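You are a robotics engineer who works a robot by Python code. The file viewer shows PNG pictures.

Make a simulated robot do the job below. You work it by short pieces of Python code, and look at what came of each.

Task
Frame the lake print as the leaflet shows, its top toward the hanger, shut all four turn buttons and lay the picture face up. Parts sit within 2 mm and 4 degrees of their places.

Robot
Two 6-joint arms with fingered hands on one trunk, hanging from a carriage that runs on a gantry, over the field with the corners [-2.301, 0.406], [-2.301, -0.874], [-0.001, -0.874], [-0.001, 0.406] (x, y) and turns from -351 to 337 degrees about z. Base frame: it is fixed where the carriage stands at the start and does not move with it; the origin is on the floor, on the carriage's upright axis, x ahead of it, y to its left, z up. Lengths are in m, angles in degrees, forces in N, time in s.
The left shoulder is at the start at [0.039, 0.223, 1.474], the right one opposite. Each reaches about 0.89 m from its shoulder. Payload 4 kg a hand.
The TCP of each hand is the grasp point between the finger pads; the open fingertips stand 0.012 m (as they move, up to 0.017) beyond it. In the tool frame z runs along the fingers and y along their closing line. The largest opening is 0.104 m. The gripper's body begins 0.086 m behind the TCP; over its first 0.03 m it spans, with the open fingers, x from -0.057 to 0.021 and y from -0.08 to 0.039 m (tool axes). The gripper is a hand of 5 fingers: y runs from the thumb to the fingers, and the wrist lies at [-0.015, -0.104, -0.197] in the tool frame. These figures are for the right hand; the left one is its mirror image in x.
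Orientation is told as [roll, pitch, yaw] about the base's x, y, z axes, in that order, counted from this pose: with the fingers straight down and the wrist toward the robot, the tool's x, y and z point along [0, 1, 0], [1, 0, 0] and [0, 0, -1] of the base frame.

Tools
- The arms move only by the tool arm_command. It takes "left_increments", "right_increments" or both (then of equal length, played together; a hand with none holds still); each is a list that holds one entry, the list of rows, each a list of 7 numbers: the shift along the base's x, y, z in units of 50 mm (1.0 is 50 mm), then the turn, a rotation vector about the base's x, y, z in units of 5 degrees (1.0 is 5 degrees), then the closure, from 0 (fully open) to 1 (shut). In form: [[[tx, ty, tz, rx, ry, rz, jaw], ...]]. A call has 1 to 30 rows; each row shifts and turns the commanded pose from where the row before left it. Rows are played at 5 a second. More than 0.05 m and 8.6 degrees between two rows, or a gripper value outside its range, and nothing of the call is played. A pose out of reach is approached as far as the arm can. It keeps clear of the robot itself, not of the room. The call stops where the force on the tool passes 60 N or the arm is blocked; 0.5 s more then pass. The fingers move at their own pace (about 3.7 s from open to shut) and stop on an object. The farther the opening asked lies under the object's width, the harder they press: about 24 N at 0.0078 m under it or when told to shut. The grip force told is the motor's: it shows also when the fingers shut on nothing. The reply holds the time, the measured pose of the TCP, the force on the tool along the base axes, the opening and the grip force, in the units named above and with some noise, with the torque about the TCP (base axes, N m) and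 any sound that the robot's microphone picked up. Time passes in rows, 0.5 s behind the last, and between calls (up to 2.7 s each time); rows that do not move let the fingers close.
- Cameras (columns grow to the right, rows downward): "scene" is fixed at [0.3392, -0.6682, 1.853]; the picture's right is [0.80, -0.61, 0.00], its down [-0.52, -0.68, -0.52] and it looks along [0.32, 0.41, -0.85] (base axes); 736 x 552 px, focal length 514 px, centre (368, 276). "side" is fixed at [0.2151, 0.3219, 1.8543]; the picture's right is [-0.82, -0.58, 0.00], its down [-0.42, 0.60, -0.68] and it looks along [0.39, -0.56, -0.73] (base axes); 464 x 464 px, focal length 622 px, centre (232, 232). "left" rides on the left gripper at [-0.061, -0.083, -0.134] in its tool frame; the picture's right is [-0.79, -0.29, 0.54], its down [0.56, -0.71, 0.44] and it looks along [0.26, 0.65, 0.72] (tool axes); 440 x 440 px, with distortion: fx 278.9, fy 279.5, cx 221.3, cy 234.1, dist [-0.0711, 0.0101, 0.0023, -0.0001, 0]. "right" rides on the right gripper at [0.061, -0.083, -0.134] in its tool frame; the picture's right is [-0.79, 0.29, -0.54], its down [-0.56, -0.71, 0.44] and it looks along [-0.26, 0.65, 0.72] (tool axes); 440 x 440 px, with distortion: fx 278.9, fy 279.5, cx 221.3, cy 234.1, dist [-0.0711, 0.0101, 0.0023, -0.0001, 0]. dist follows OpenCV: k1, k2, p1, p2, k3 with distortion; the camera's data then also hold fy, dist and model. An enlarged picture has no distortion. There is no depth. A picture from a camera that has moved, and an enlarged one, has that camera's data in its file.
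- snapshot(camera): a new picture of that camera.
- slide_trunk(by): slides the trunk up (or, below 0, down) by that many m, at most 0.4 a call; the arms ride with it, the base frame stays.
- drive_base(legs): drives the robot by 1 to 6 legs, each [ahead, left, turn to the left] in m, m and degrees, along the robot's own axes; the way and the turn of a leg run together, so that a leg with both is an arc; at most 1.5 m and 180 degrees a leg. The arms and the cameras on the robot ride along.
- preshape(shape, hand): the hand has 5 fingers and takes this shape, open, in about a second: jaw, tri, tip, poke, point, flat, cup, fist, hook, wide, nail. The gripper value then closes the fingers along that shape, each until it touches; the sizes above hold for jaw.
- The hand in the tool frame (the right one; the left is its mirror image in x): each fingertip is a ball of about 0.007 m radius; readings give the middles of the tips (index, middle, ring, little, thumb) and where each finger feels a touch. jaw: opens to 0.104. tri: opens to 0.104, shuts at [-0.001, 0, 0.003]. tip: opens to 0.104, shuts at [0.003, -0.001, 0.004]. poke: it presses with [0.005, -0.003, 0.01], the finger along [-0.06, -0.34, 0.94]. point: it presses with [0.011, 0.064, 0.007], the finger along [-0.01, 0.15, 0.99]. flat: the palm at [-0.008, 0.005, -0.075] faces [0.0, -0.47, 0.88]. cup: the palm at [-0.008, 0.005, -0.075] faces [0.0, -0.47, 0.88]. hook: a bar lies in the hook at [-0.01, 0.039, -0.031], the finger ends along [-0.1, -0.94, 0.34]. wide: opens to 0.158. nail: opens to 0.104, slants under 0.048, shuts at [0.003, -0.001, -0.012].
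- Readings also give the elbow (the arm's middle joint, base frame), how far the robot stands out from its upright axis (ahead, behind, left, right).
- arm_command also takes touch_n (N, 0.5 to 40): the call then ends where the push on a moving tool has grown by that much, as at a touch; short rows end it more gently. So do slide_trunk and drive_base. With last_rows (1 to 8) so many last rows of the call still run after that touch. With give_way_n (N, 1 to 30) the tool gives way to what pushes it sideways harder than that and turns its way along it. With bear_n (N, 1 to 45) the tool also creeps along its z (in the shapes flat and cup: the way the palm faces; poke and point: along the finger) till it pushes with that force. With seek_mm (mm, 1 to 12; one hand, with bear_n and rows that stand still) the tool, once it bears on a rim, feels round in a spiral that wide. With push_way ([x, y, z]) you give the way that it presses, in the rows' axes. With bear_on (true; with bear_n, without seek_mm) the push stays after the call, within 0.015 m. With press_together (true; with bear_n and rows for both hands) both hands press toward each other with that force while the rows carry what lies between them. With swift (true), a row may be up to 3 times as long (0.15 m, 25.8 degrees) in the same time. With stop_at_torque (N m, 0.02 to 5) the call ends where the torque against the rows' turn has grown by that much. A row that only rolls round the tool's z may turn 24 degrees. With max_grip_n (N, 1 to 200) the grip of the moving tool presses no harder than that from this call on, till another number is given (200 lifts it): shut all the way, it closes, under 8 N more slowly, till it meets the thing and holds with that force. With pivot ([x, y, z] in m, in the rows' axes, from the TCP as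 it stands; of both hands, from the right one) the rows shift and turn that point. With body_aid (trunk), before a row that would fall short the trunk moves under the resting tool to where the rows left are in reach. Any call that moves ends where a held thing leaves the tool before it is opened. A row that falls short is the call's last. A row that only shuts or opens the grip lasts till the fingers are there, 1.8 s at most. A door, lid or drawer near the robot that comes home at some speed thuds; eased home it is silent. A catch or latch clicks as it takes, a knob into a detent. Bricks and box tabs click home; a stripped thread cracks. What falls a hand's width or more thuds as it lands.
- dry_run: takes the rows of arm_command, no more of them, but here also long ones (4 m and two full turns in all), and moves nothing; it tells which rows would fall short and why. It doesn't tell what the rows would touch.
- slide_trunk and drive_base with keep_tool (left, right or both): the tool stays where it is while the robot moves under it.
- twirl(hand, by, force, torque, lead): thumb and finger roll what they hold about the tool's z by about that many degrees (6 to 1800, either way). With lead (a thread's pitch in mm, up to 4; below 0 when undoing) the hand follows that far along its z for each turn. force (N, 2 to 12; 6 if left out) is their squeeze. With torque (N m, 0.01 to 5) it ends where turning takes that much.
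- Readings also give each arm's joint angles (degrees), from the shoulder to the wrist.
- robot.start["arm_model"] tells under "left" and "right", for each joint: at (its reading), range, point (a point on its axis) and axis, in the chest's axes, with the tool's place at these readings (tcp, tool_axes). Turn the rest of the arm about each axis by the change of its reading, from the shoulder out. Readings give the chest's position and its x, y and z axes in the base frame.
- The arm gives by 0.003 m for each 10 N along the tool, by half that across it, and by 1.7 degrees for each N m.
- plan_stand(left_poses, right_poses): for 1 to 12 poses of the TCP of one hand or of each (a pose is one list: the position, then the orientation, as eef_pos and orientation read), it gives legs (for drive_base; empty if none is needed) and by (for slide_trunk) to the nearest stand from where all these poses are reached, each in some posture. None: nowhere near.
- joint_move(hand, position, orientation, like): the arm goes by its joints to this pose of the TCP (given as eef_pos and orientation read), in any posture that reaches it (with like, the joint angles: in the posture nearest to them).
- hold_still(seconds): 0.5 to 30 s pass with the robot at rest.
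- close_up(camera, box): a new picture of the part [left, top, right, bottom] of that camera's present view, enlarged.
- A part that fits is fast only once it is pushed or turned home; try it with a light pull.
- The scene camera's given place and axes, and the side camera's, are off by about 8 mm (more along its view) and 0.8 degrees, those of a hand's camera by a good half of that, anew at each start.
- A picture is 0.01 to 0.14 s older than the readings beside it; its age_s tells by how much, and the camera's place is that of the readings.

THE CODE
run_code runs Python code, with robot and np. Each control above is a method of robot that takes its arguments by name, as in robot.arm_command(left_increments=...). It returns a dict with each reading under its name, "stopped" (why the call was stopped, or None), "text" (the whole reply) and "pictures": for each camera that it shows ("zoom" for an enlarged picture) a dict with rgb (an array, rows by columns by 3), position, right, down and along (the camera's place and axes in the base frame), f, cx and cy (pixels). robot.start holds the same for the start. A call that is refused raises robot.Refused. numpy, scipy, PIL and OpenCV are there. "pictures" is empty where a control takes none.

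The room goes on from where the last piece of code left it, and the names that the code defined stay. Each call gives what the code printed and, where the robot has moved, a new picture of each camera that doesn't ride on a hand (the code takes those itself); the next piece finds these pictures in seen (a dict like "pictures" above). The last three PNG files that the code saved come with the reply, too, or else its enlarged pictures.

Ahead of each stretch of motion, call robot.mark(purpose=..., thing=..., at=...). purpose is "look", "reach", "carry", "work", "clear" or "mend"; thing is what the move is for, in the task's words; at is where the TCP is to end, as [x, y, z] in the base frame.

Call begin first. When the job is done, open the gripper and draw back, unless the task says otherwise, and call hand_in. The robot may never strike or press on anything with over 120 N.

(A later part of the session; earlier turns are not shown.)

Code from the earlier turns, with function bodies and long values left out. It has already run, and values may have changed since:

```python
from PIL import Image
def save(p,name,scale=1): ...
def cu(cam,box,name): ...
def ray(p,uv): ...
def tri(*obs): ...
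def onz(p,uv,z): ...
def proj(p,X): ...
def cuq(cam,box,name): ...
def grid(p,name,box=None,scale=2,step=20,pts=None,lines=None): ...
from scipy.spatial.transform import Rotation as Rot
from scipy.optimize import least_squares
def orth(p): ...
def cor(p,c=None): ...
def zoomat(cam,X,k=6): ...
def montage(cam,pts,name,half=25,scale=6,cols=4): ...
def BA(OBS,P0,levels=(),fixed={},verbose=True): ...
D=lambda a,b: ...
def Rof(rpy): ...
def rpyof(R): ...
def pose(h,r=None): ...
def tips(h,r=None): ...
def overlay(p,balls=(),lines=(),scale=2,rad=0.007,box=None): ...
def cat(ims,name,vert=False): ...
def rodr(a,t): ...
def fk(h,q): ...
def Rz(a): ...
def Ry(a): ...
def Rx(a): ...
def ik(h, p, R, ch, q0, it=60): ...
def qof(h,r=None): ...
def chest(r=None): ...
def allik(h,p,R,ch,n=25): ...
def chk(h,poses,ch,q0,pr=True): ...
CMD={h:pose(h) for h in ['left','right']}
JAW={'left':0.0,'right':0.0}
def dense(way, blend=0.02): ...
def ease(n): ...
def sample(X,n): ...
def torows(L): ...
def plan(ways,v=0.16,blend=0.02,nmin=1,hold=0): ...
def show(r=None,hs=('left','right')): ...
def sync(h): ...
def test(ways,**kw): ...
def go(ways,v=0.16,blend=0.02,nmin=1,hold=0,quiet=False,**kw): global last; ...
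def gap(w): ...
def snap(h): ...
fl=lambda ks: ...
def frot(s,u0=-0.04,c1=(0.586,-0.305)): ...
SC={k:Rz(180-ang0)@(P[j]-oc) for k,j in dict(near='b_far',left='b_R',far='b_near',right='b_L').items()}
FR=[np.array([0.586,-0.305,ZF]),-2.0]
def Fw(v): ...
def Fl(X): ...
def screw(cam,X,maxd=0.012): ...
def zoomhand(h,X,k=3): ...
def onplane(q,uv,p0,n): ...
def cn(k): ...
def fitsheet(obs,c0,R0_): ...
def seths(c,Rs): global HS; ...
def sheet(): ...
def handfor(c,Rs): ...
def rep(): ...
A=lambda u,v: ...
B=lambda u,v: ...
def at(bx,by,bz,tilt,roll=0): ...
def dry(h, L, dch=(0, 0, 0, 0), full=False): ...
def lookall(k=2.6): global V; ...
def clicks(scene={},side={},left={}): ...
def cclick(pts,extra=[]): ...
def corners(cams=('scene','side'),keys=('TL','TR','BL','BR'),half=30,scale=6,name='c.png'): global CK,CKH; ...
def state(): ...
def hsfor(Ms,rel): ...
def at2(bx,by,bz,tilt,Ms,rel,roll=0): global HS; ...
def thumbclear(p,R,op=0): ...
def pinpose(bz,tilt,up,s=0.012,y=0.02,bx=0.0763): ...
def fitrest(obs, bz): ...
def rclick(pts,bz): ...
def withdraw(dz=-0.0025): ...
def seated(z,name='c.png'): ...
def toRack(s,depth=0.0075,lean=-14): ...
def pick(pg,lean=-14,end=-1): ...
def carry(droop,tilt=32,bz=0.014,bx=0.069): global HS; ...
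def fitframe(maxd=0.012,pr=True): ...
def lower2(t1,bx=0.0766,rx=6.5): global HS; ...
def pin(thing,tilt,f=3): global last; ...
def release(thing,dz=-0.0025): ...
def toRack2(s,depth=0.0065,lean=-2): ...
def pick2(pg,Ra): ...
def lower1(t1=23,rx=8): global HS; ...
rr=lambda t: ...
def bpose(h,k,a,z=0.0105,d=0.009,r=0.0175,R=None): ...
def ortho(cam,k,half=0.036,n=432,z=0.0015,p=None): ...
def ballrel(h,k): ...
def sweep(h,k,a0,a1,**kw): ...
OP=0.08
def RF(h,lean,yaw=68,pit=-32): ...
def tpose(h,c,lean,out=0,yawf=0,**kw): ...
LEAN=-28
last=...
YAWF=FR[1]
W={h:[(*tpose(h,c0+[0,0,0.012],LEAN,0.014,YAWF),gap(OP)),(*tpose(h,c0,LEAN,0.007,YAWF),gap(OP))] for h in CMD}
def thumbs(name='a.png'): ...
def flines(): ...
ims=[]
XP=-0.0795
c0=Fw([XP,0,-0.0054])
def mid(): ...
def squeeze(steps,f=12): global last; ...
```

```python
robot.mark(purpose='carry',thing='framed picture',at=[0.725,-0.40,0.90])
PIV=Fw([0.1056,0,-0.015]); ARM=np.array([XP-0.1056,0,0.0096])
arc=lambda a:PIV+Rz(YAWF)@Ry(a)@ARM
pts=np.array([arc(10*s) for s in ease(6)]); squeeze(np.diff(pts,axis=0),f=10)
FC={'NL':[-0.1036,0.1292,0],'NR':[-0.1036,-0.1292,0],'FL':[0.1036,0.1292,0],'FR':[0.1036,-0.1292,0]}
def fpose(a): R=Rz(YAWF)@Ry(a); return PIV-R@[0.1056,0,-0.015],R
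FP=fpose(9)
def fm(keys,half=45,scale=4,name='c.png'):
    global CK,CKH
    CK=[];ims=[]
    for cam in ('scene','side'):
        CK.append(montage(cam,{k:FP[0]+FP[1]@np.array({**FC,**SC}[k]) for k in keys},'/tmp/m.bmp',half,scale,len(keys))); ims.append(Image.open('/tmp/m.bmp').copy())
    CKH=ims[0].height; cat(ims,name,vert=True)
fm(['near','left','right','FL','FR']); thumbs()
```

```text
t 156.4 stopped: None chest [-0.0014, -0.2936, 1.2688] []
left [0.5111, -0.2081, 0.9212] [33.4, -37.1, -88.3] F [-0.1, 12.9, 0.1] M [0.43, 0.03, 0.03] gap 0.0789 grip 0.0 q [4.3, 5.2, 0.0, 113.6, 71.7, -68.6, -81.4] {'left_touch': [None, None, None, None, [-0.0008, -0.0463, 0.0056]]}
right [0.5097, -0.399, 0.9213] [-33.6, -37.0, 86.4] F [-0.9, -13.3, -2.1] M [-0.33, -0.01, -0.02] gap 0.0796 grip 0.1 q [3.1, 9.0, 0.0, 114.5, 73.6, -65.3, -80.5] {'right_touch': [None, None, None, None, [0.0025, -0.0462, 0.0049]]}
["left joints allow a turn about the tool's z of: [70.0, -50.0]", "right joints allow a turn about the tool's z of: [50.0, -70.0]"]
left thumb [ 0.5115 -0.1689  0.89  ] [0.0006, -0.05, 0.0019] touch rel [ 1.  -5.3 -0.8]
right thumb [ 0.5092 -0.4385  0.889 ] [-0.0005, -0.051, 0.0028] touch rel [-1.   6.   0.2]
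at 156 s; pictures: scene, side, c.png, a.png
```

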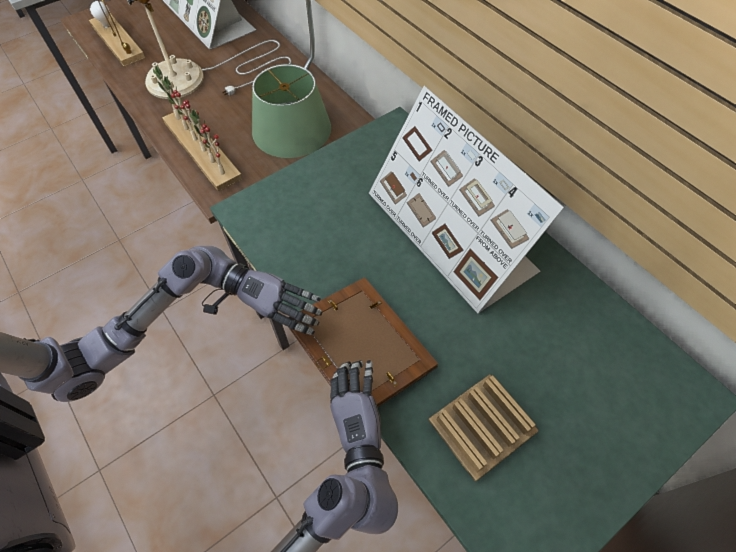

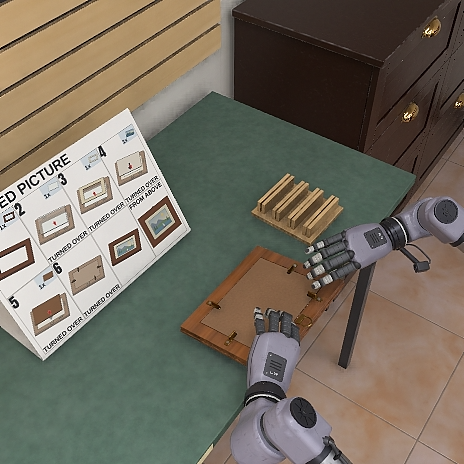

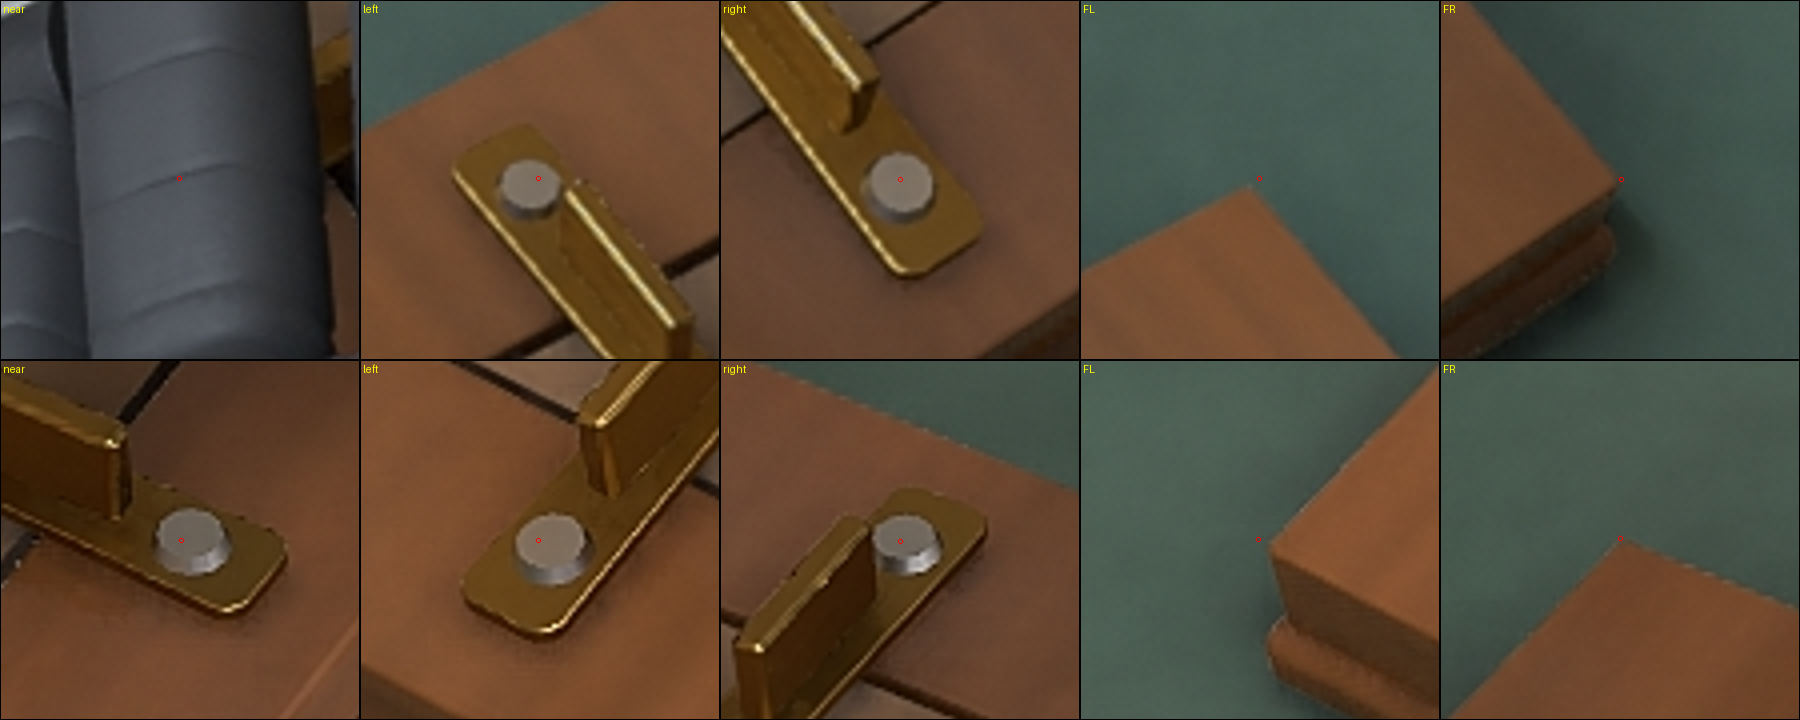

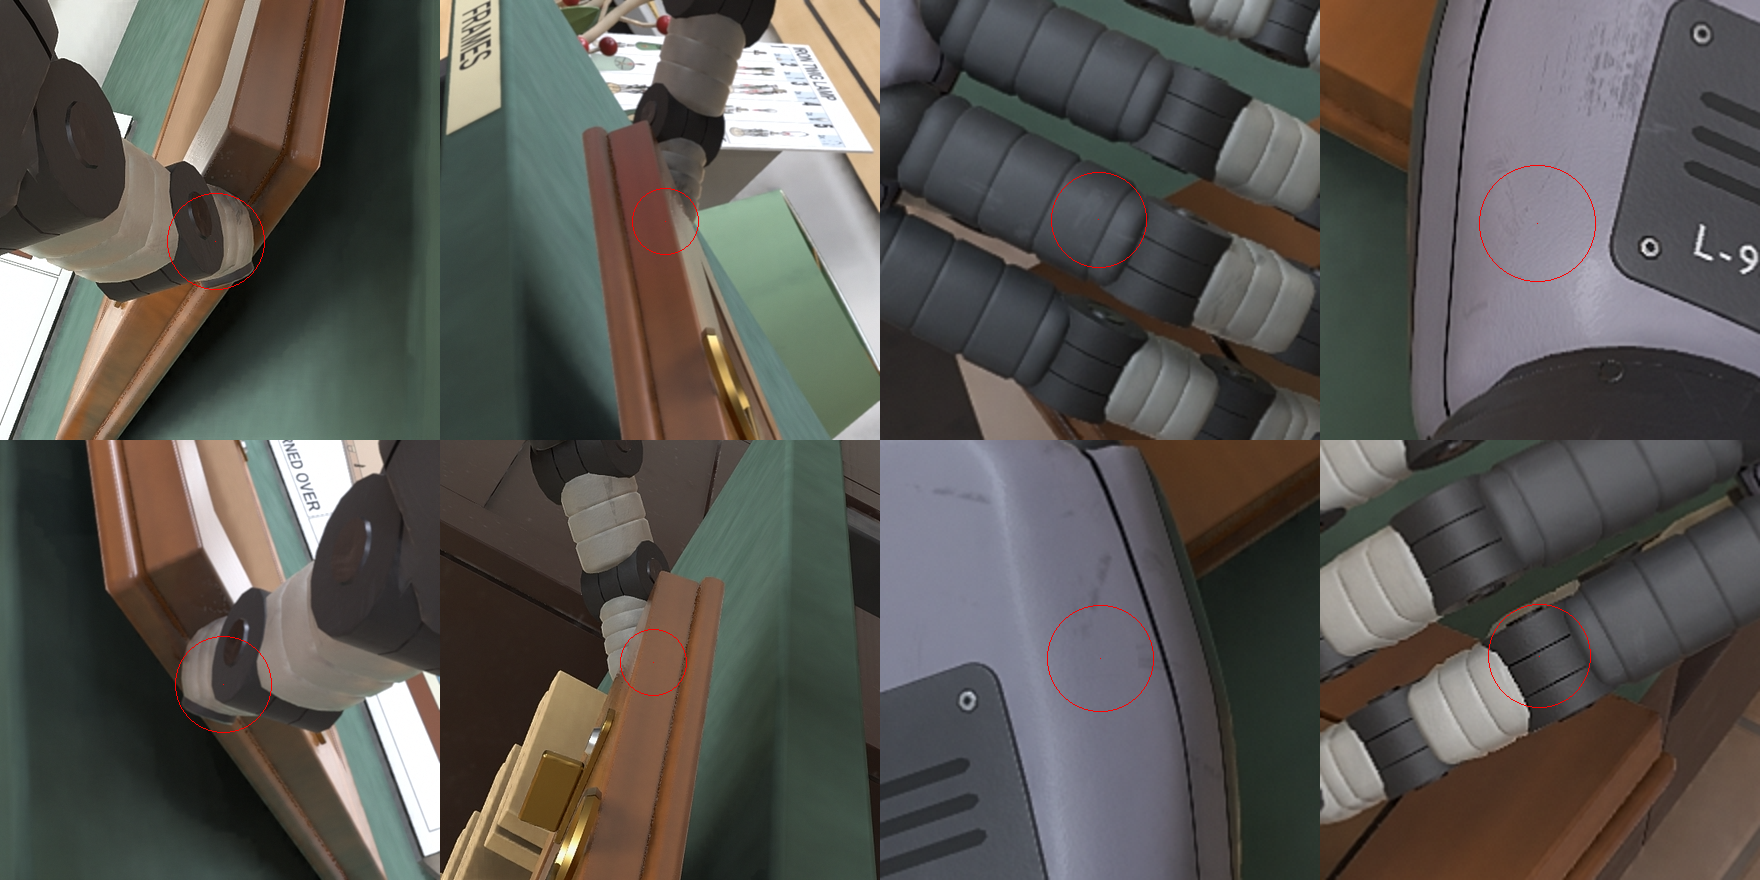

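```python
def ffit(pts,extra=[]):
    global FP
    obs=[CK[int(y//CKH)](x,y%CKH) for x,y in pts]+extra; M={**FC,**SC}
    def res(x):
        R=Rot.from_rotvec(x[3:]).as_matrix()@FP[1]
        return np.concatenate([(proj(cor(p),x[:3]+R@np.array(M[k]))[0]-uv)*1150/p['f'] for k,p,uv in obs]+[x[3:]*0.5])
    s=least_squares(res,np.r_[FP[0],0,0,0]); FP=(s.x[:3],Rot.from_rotvec(s.x[3:]).as_matrix()@FP[1])
    print('res',s.fun[:-3].round(1),'centre',FP[0],'tilt,roll,yaw',Rot.from_matrix(FP[1]).as_euler('yxz',degrees=True).round(1))
    for h in CMD: print(h,'thumb in frame',(1000*FP[1].T@(tips(h)[4]-FP[0])).round(1))
    print('low edge',[(FP[0]+FP[1]@v).round(4) for v in ([0.1056,0.131,-0.015],[0.1056,-0.131,-0.015],[0.1036,0.129,0],[0.1036,-0.129,0])])
ffit([(531,184),(901,182),(1250,184),(1618,184),(190,535),(551,541),(906,538),(1268,545),(1622,537)])
m=mid(); tgt=np.array([0.522,-0.300,0.987])
pts=np.array([m+(tgt-m)*s for s in ease(10)]); squeeze(np.diff(pts,axis=0),f=10)
def guess(a):
    R=Rz(YAWF)@Ry(a); return mid()-R@[XP,0,-0.005],R
FP=guess(44.5); fm(['near','left','right','FL','FR']); thumbs()
```

```text
res [ 0.   0.  -0.1  0.1  0.1 -0.   0.1 -0.2  0.  -0.1 -0.  -0.  -0.   0.   0.   0.   0.1  0.1] centre [ 0.5888 -0.3041  0.8825] tilt,roll,yaw [ 9.2  0.  -0.9]
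left thumb in frame [-79.5 133.9  -5.1]
right thumb in frame [ -77.6 -135.7   -5.9]
low edge [array([ 0.6926, -0.1746,  0.8508]), array([ 0.6886, -0.4366,  0.8508]), array([ 0.693 , -0.1766,  0.866 ]), array([ 0.689 , -0.4346,  0.866 ])]
t 158.9 stopped: None chest [-0.0013, -0.2935, 1.2688] []
left [0.5235, -0.2011, 1.0197] [33.3, -37.3, -88.4] F [0.3, 10.8, -1.1] M [0.34, 0.0, -0.02] gap 0.0801 grip 0.2 q [11.8, 7.3, 0.0, 122.2, 68.8, -73.8, -65.4] {'left_touch': [None, None, None, None, [-0.0029, -0.0431, 0.0058]]}
right [0.5215, -0.4002, 1.018] [-33.5, -37.2, 86.2] F [-0.2, -11.6, -2.3] M [-0.3, 0.01, -0.01] gap 0.0793 grip 0.1 q [10.4, 9.8, 0.0, 123.2, 69.0, -71.0, -64.3] {'right_touch': [None, None, None, None, [0.0033, -0.0422, 0.0065]]}
["left joints allow a turn about the tool's z of: [60.0, -40.0]", "right joints allow a turn about the tool's z of: [40.0, -60.0]"]
left thumb [ 0.524  -0.1653  0.9887] [-0.0004, -0.0472, 0.0033] touch rel [-0.6 -5.4 -0.3]
right thumb [ 0.5202 -0.4346  0.9876] [0.0011, -0.0458, 0.0034] touch rel [ 0.2  5.2 -0.8]
at 159 s; pictures: scene, side, c.png, a.png
```

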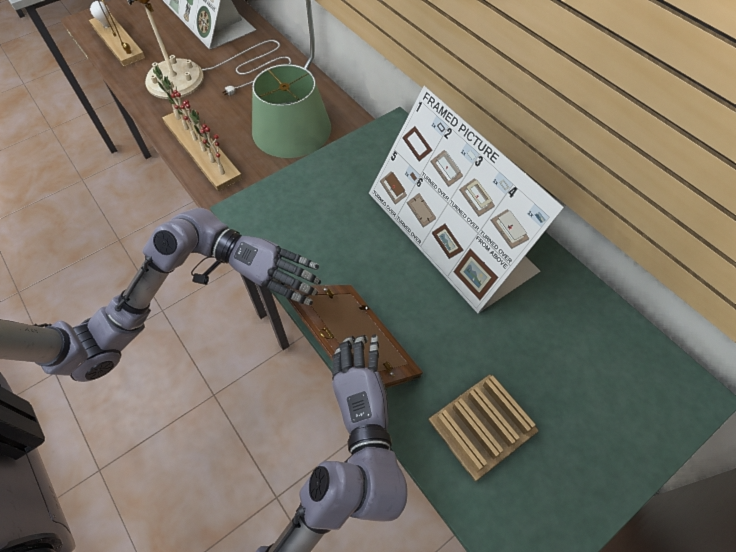

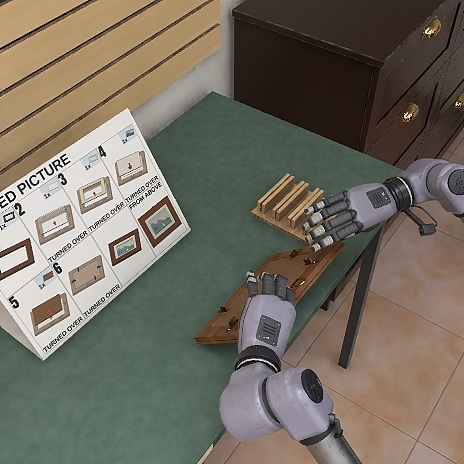

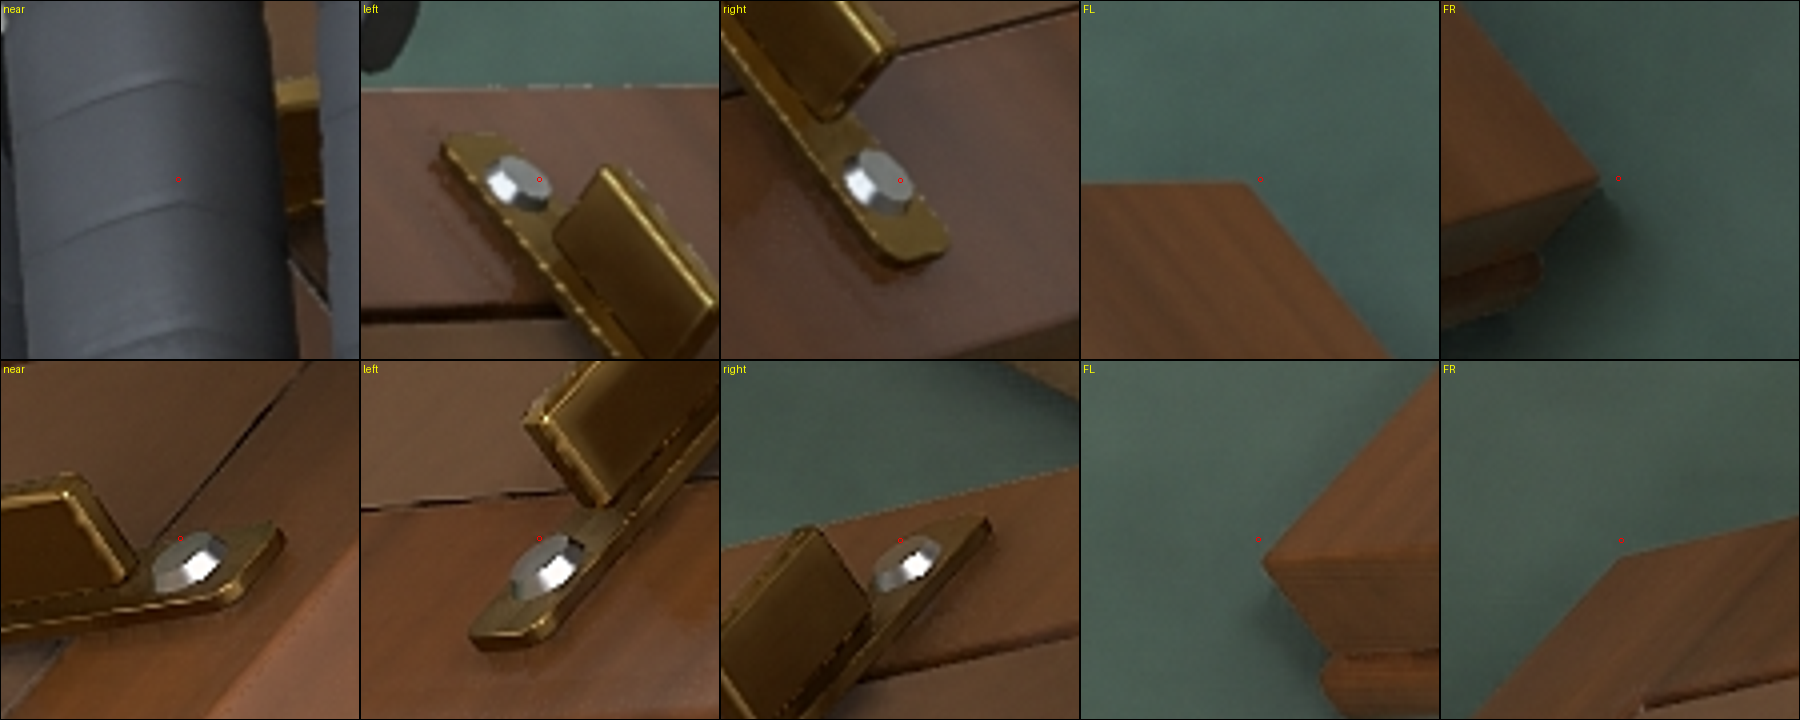

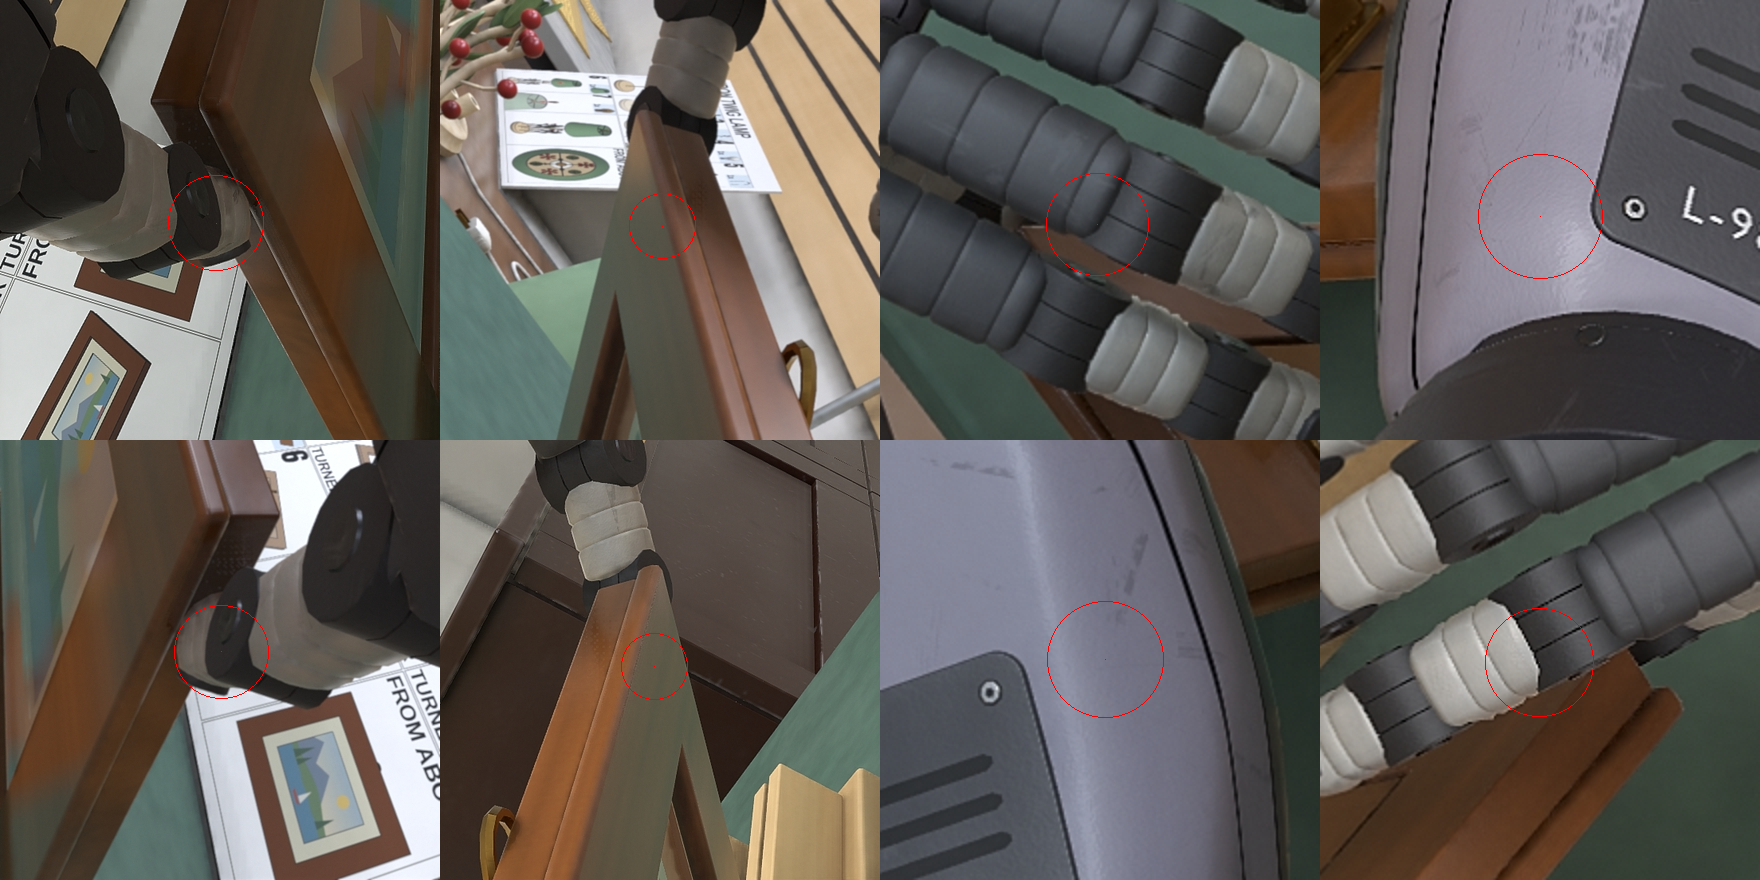

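```python
import inspect
print(CK)
ffit([(524,178),(883,176),(1245,182),(1600,177),(183,549),(539,555),(901,553),(1262,561),(1619,557)])
print(last['text'])
```

```text
[<function montage.<locals>.click at 0x7fa784940220>, <function montage.<locals>.click at 0x7fa7849fbb00>]
res [ 0.  -0.   0.2  0.  -0.1 -0.2  0.1 -0.  -0.2  0.1  0.1  0.1  0.   0.1 -0.  -0.1  0.3 -0. ] centre [ 0.5815 -0.3     0.9358] tilt,roll,yaw [44.7  0.  -1. ]
left thumb in frame [-79.7 133.6  -4.4]
right thumb in frame [ -78.3 -135.6   -4.7]
low edge [array([ 0.6482, -0.1701,  0.8509]), array([ 0.6437, -0.432 ,  0.8509]), array([ 0.6573, -0.1722,  0.8629]), array([ 0.6529, -0.4302,  0.8629])]
t: 158.9
left_eef_pos: [0.5235, -0.2011, 1.0197]
left_orientation: [33.3, -37.3, -88.4]
left_contact_force: [0.3, 10.8, -1.1]
left_moment: [0.34, 0.0, -0.02]
left_finger_gap: 0.0801
left_grip_force: 0.2
left_shape: jaw
left_fingertips: [[-0.0094, 0.0463, 0.0035], [0.011, 0.0467, 0.0039], [0.0295, 0.0466, 0.0001], [0.0535, 0.0458, -0.0142], [-0.0004, -0.0472, 0.0033]]
left_touch: [-, -, -, -, [-0.0029, -0.0431, 0.0058]]
left_joint angles: [11.8, 7.3, 0.0, 122.2, 68.8, -73.8, -65.4]
left_elbow: [0.1374, -0.0258, 0.9385]
right_eef_pos: [0.5215, -0.4002, 1.018]
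right_orientation: [-33.5, -37.2, 86.2]
right_contact_force: [-0.2, -11.6, -2.3]
right_moment: [-0.3, 0.01, -0.01]
right_finger_gap: 0.0793
right_grip_force: 0.1
right_shape: jaw
right_fingertips: [[0.0104, 0.0468, 0.0041], [-0.0107, 0.0472, 0.0043], [-0.0298, 0.0471, -0.0006], [-0.0528, 0.0463, -0.0142], [0.0011, -0.0458, 0.0034]]
right_touch: [-, -, -, -, [0.0033, -0.0422, 0.0065]]
right_joint angles: [10.4, 9.8, 0.0, 123.2, 69.0, -71.0, -64.3]
right_elbow: [0.1304, -0.5742, 0.9434]
left joints allow a turn about the tool's z of: [60.0, -40.0]
right joints allow a turn about the tool's z of: [40.0, -60.0]
trunk travel left (down, up): [-0.442, 0.358]
robot x, y, heading: [-0.0014, -0.2961, -0.4]
stands out: [0.569, 0.094, 0.33, 0.34]
chest position: [-0.0013, -0.2935, 1.2688]
chest axes: [[1.0, -0.0004, -0.0002], [0.0004, 1.0, 0.0], [0.0002, 0.0, 1.0]]
at 159 s; pictures: none, as the robot has not moved
```

```python
for x in (0.48,0.50,0.52):
    for h in CMD:
        print(x,h,end=' '); dry(h,[tpose(h,[x,-0.297,1.04],LEAN,0,YAWF)])
for x in (0.73,0.745,0.76):
    for h in CMD:
        print(x,h,end=' '); dry(h,[tpose(h,[x-0.185,-0.297,1.04],LEAN,0,YAWF),tpose(h,[x-0.054,-0.297,0.985],LEAN,0,YAWF),tpose(h,[x,-0.297,0.866],LEAN,0,YAWF)])
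```

```text
0.48 left 0.48 right 0.5 left 0.5 right 0.52 left 0.52 right 0.73 left 0.73 right 0.745 left 0.745 right 0.76 left 0.76 right
at 159 s; pictures: scene, side
```

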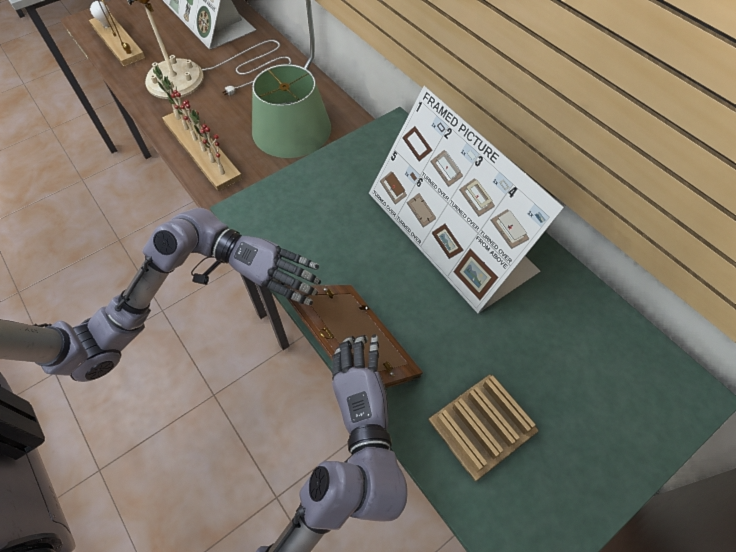

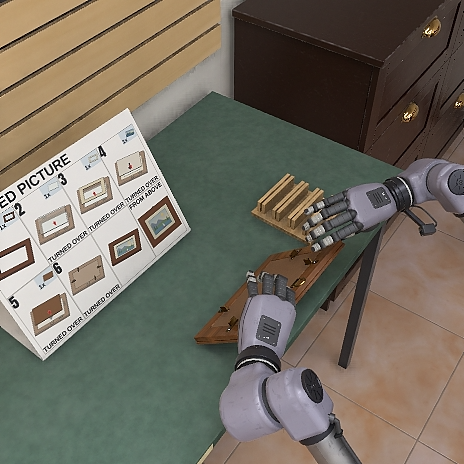

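```python
for x in (0.48,0.50,0.52):
    for h in CMD:
        t,Q=dry(h,[tpose(h,[x,-0.297,1.04],LEAN,0,YAWF)]); print(x,h,t,Q[-1])
for x in (0.73,0.745,0.76):
    for h in CMD:
        t,Q=dry(h,[tpose(h,[x-0.185,-0.297,1.04],LEAN,0,YAWF),tpose(h,[x-0.054,-0.297,0.985],LEAN,0,YAWF),tpose(h,[x,-0.297,0.866],LEAN,0,YAWF)]); print(x,h,t,Q[-1])
```

```text
0.48 left every row is in reach [ 10.  13. 134.  70. -73. -54.]
0.48 right every row is in reach [  9.  12. 135.  68. -73. -53.]
0.5 left every row is in reach [ 13.  12. 130.  70. -74. -55.]
0.5 right every row is in reach [ 12.  11. 132.  68. -74. -54.]
0.52 left every row is in reach [ 16.  11. 126.  70. -74. -57.]
0.52 right every row is in reach [ 15.  10. 128.  68. -74. -56.]
0.73 left every row is in reach [  53.    5.   32.   86.  -66. -118.]
0.73 right every row is in reach [  49.    5.   40.   84.  -64. -113.]
0.745 left left hand would fall short: row 3 (row 3: the arm is stretched; short by 0.014 m and 0.0 degrees; the last pose is in reach with the trunk moved by -0.05 m; with body_aid the robot looks for a place from which the rows are in reach) [  56.    5.   27.   86.  -65. -120.]
0.745 right right hand would fall short: row 3 (row 3: the arm is stretched; short by 0.005 m and 0.0 degrees; the last pose is in reach with the trunk moved by -0.15 m; with body_aid the robot looks for a place from which the rows are in reach) [  60.    5.   18.   88.  -64. -125.]
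0.76 left left hand would fall short: row 3 (row 3: the arm is stretched; short by 0.033 m and 0.0 degrees; the last pose is in reach with the trunk moved by -0.1 m; with body_aid the robot looks for a place from which the rows are in reach) [  53.    5.   34.   84.  -64. -115.]
0.76 right right hand would fall short: row 3 (row 3: the arm is stretched; short by 0.023 m and 0.0 degrees; the last pose is in reach with the trunk moved by -0.05 m; with body_aid the robot looks for a place from which the rows are in reach) [  52.    4.   36.   84.  -62. -114.]
at 159 s; pictures: scene, side
```

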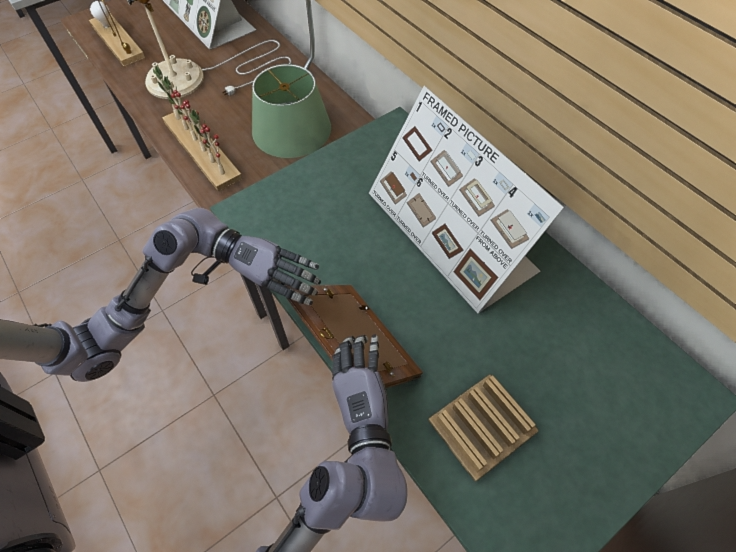

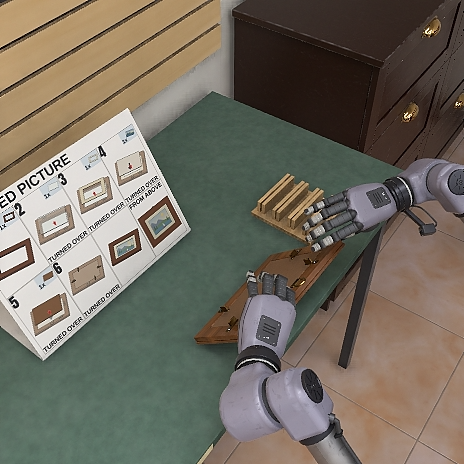

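```python
m0=mid(); m1=np.array([0.516,-0.299,1.034])
pts=m0+np.outer(ease(8),m1-m0)
squeeze(np.diff(pts,axis=0),f=10)
FP=guess(77)
print(SC.keys(), FC.keys())
fm(['NL','NR','FL','FR']+list(SC.keys())[:1])
```

```text
t 161.0 stopped: None chest [-0.0013, -0.2936, 1.2688] []
left [0.517, -0.1995, 1.0654] [33.4, -37.7, -88.4] F [0.0, 8.5, -1.3] M [0.2, 0.0, 0.01] gap 0.0802 grip 0.0 q [15.0, 8.2, 0.0, 126.8, 68.1, -76.2, -57.7] {'left_touch': [None, None, None, None, [-0.0023, -0.0436, 0.0061]]}
right [0.5155, -0.3967, 1.0637] [-33.6, -37.4, 86.4] F [0.5, -7.8, -2.3] M [-0.2, 0.02, 0.0] gap 0.0807 grip 0.0 q [13.7, 10.0, 0.0, 128.1, 67.4, -74.2, -56.5] {'right_touch': [None, None, None, None, [0.0018, -0.0436, 0.006]]}
["left joints allow a turn about the tool's z of: [50.0, -40.0]", "right joints allow a turn about the tool's z of: [40.0, -60.0]"]
left thumb [ 0.518  -0.1633  1.0345] [0.0004, -0.0475, 0.003] touch rel [-0.4 -5.6 -0.8]
right thumb [ 0.5149 -0.4335  1.0317] [0.0003, -0.0486, 0.0035] touch rel [0.5 5.7 0.7]
dict_keys(['near', 'left', 'far', 'right']) dict_keys(['NL', 'NR', 'FL', 'FR'])
at 161 s; pictures: scene, side, c.png
```

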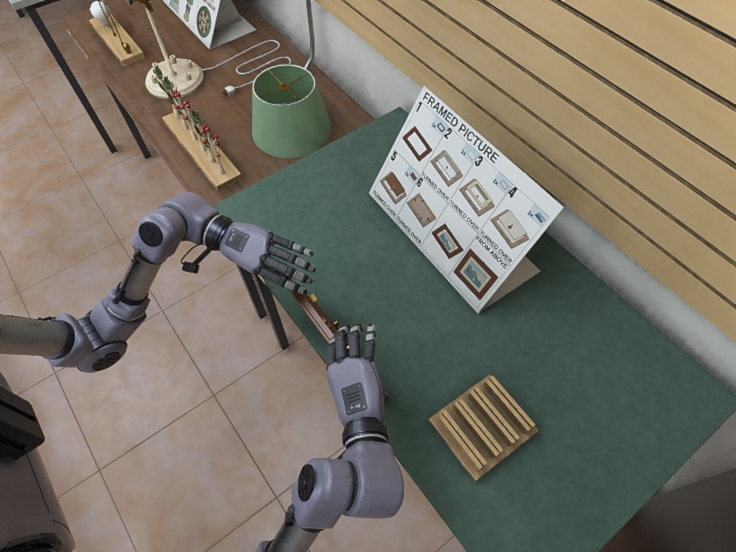

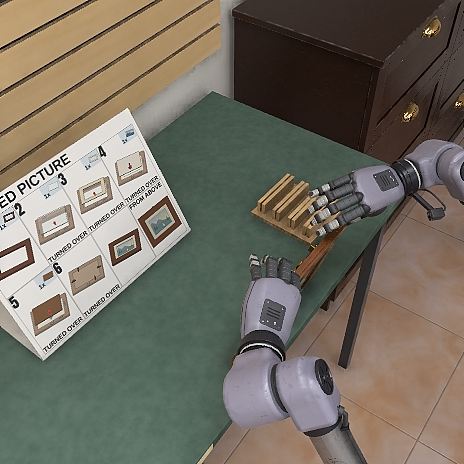

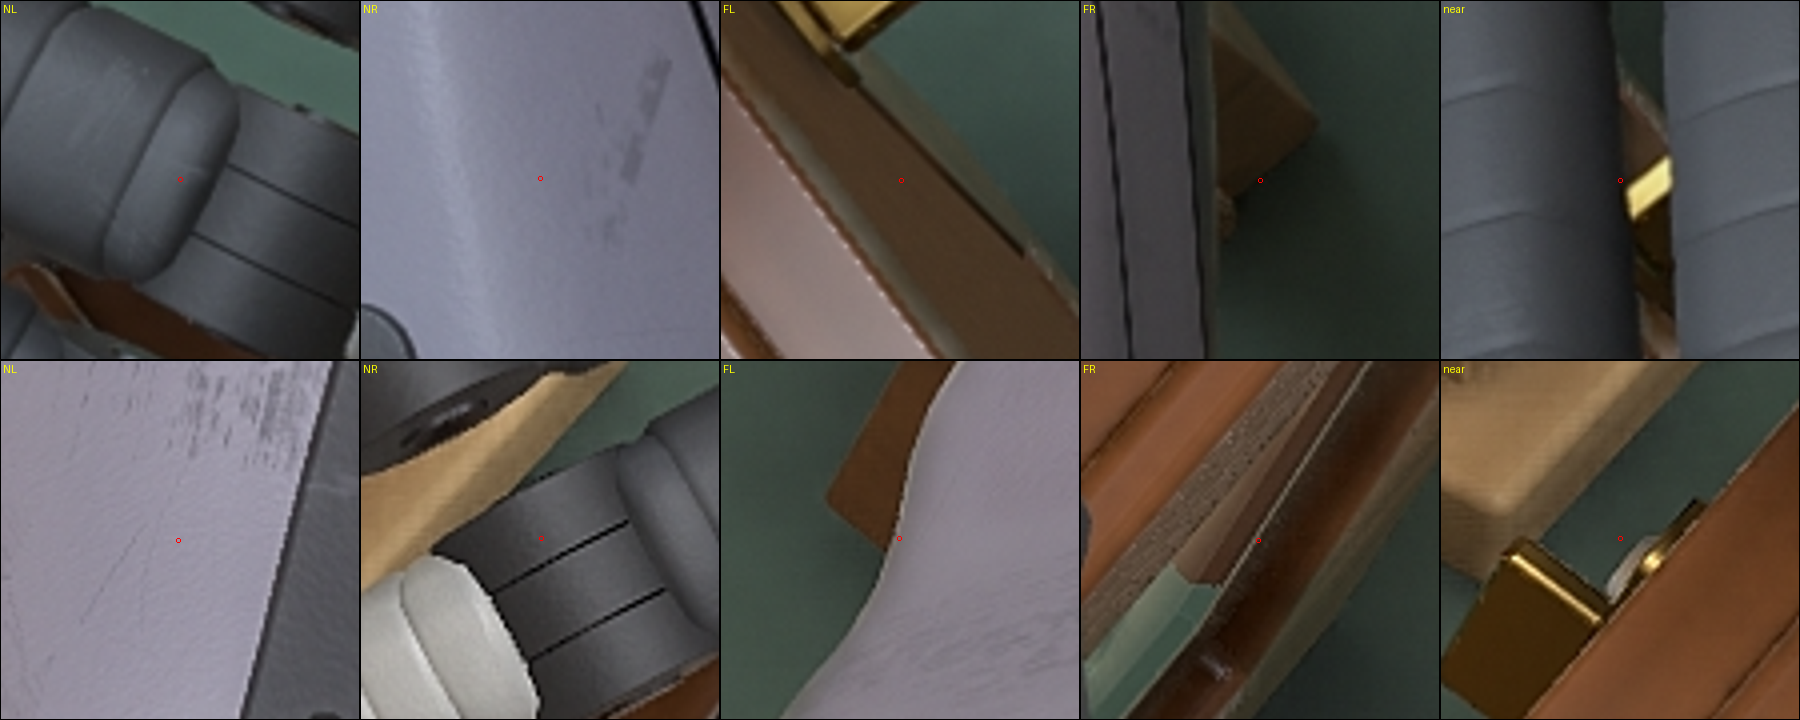

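```python
def ffit2(pts,TH={'left':[-0.0797,0.1336,-0.0044],'right':[-0.0783,-0.1356,-0.0047]},w=300):
    global FP
    obs=[CK[int(y//CKH)](x,y%CKH) for x,y in pts]; M={**FC,**SC}
    def res(x):
        R=Rot.from_rotvec(x[3:]).as_matrix()@FP[1]
        return np.concatenate([(proj(cor(p),x[:3]+R@np.array(M[k]))[0]-uv)*1150/p['f'] for k,p,uv in obs]+[(R.T@(tips(h)[4]-x[:3])-TH[h])*w for h in CMD])
    s=least_squares(res,np.r_[FP[0],0,0,0]); FP=(s.x[:3],Rot.from_rotvec(s.x[3:]).as_matrix()@FP[1])
    print('res',s.fun.round(1),'centre',FP[0],'tilt,roll,yaw',Rot.from_matrix(FP[1]).as_euler('yxz',degrees=True).round(1))
    for h in CMD: print(h,'thumb in frame',(1000*FP[1].T@(tips(h)[4]-FP[0])).round(1))
    print('low edge',[(FP[0]+FP[1]@v).round(4) for v in ([0.1056,0.131,-0.015],[0.1056,-0.131,-0.015],[0.1036,0.129,0],[0.1036,-0.129,0])])
ffit2([(1319,126),(826,498),(1628,566)])
a=cat([overlay(snap('left'),[],scale=2),overlay(snap('right'),[],scale=2)],'b.png')
thumbs()
```

```text
res [-0.1 -0.2  0.1 -0.   0.  -0.3 -0.7  0.2  0.1 -0.1 -0.1  0.4] centre [ 0.5414 -0.2979  0.9567] tilt,roll,yaw [74.6 -0.1 -1. ]
left thumb in frame [-82.  134.2  -4.1]
right thumb in frame [ -78.7 -136.    -3.4]
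low edge [array([ 0.5573, -0.1673,  0.8508]), array([ 0.5528, -0.4292,  0.851 ]), array([ 0.5711, -0.1695,  0.8567]), array([ 0.5667, -0.4275,  0.8569])]
at 161 s; pictures: b.png, a.png
```

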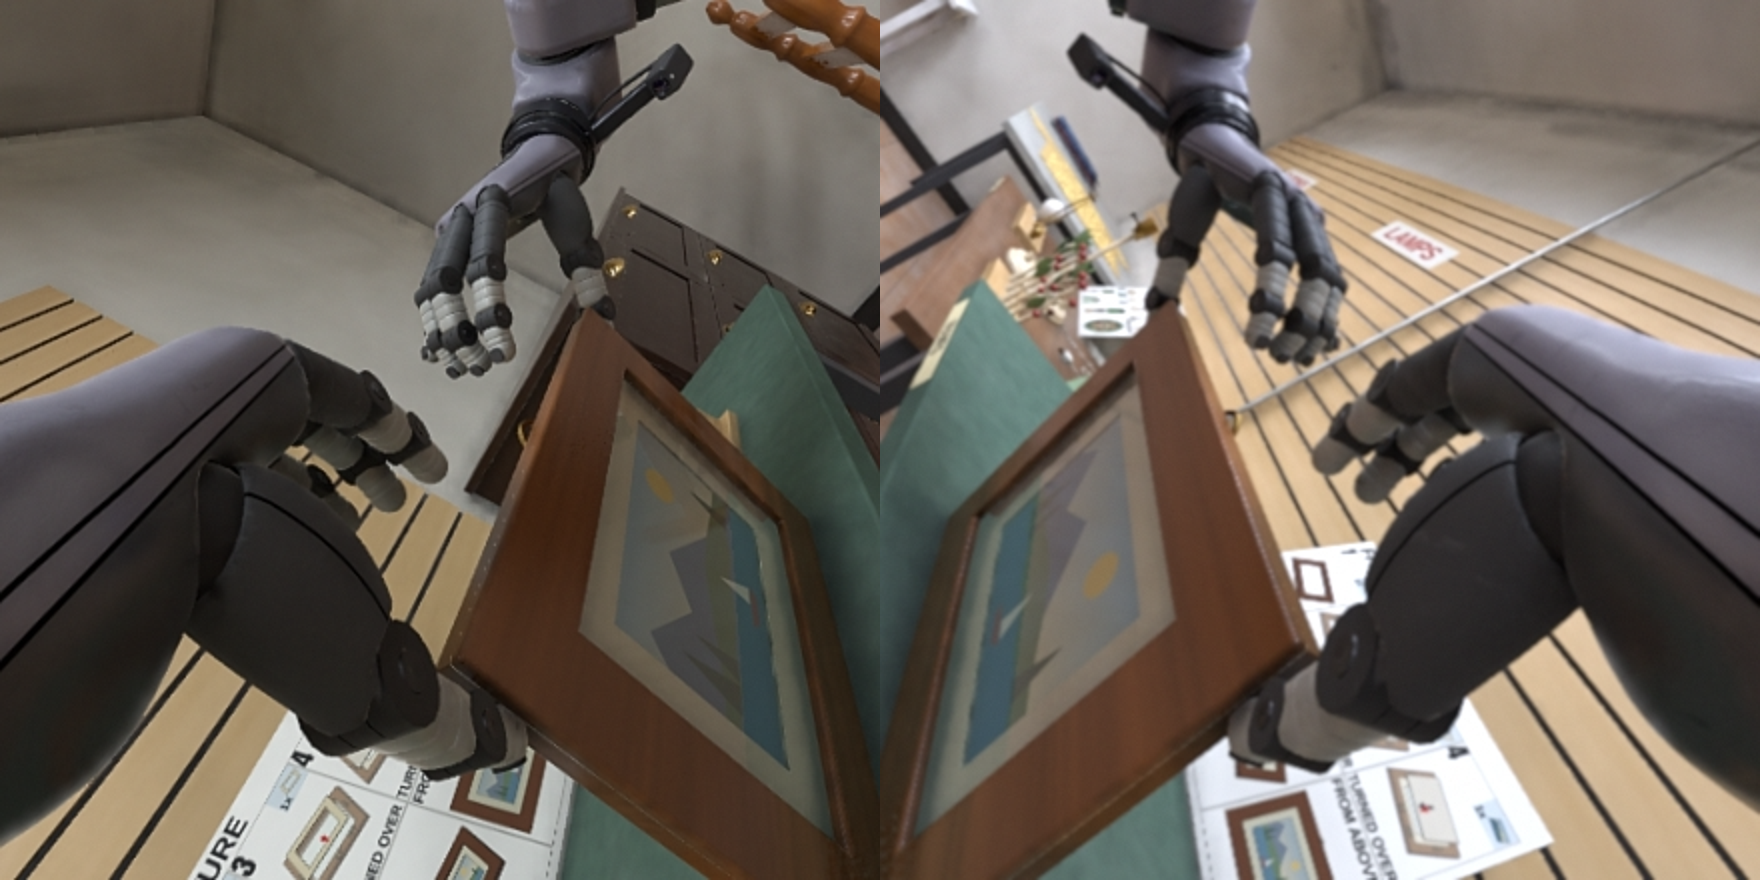

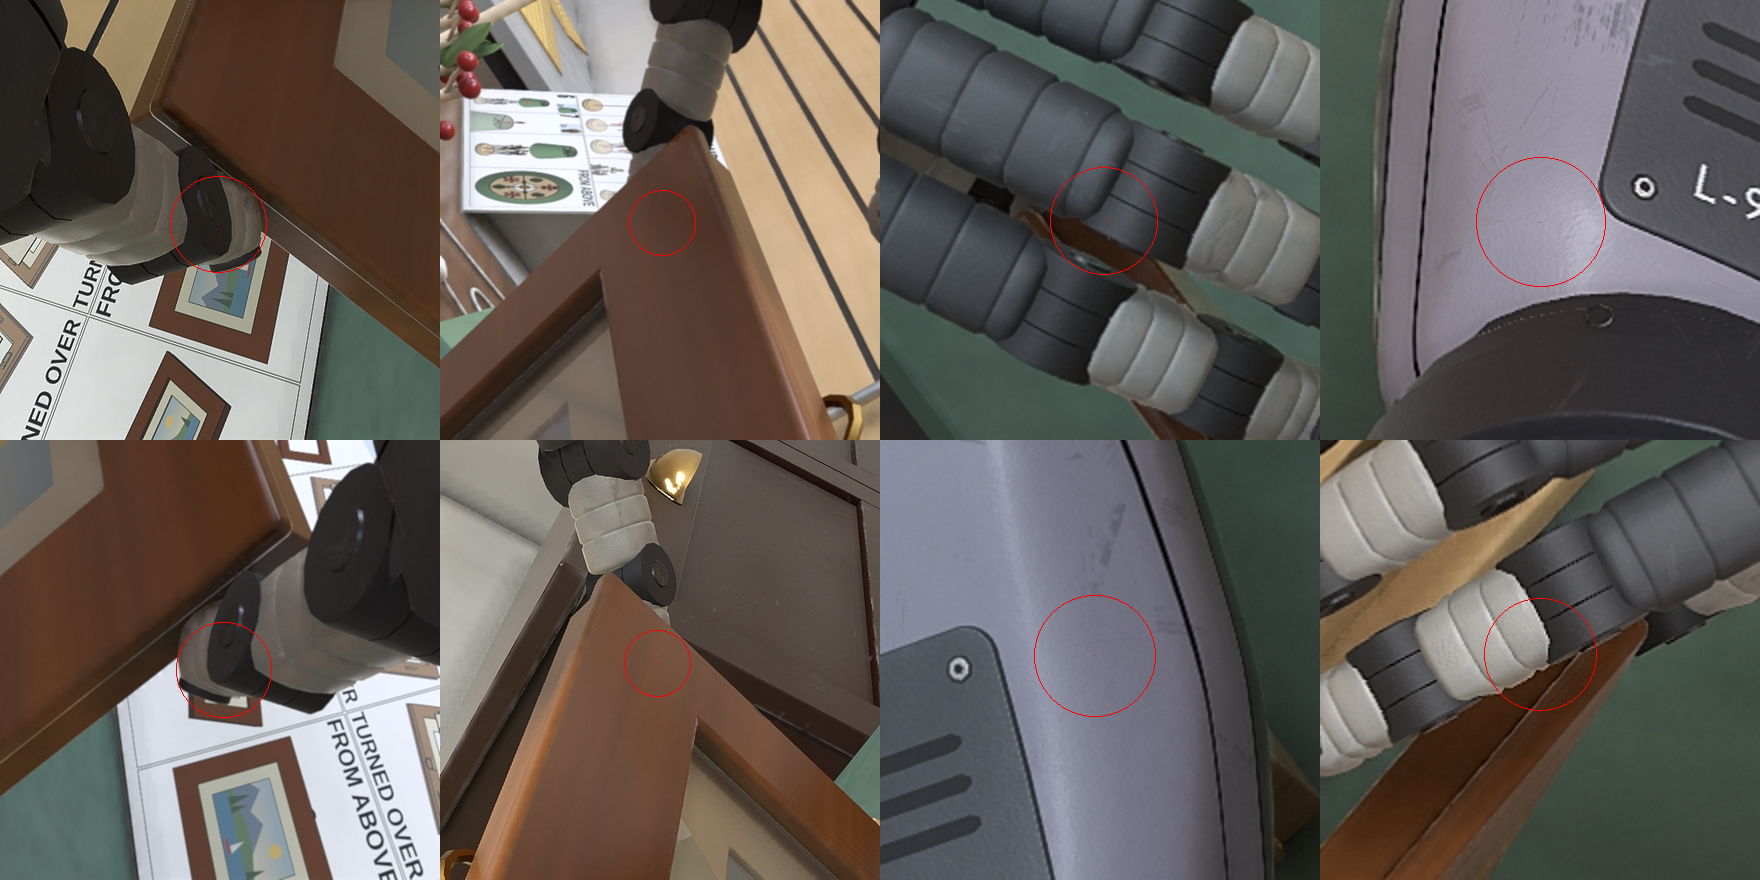

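```python
pts=np.outer(ease(4),[-0.024,0.0015,0.0])
squeeze(np.diff(pts,axis=0),f=11)
FP=guess(75)
FC.update({'fFL':[0.1056,0.1312,-0.015],'fFR':[0.1056,-0.1312,-0.015],'fNL':[-0.1056,0.1312,-0.015],'fNR':[-0.1056,-0.1312,-0.015]})
fm(['FL','FR','near','left','right'])
```

```text
t 162.2 stopped: None chest [-0.0014, -0.2935, 1.2688] []
left [0.494, -0.1998, 1.0647] [33.4, -37.7, -88.4] F [-0.5, 8.2, -1.5] M [0.18, 0.02, -0.01] gap 0.0791 grip 0.0 q [11.4, 9.3, 0.0, 131.6, 68.1, -75.8, -56.1] {'left_touch': [None, None, None, None, [-0.0024, -0.0447, 0.0051]]}
right [0.4918, -0.3943, 1.0651] [-33.6, -37.4, 86.4] F [0.0, -8.9, -2.5] M [-0.2, -0.01, -0.03] gap 0.0814 grip 0.0 q [10.3, 10.3, 0.0, 132.8, 66.8, -74.1, -55.0] {'right_touch': [None, None, None, None, [0.0019, -0.044, 0.0058]]}
["left joints allow a turn about the tool's z of: [50.0, -40.0]", "right joints allow a turn about the tool's z of: [40.0, -60.0]"]
left thumb [ 0.494  -0.1631  1.0326] [-0.0008, -0.0486, 0.003] touch rel [-0.  -4.7  0.3]
right thumb [ 0.4915 -0.432   1.0333] [-0.0004, -0.0492, 0.0031] touch rel [-0.   6.3  0.4]
at 162 s; pictures: scene, side, c.png
```

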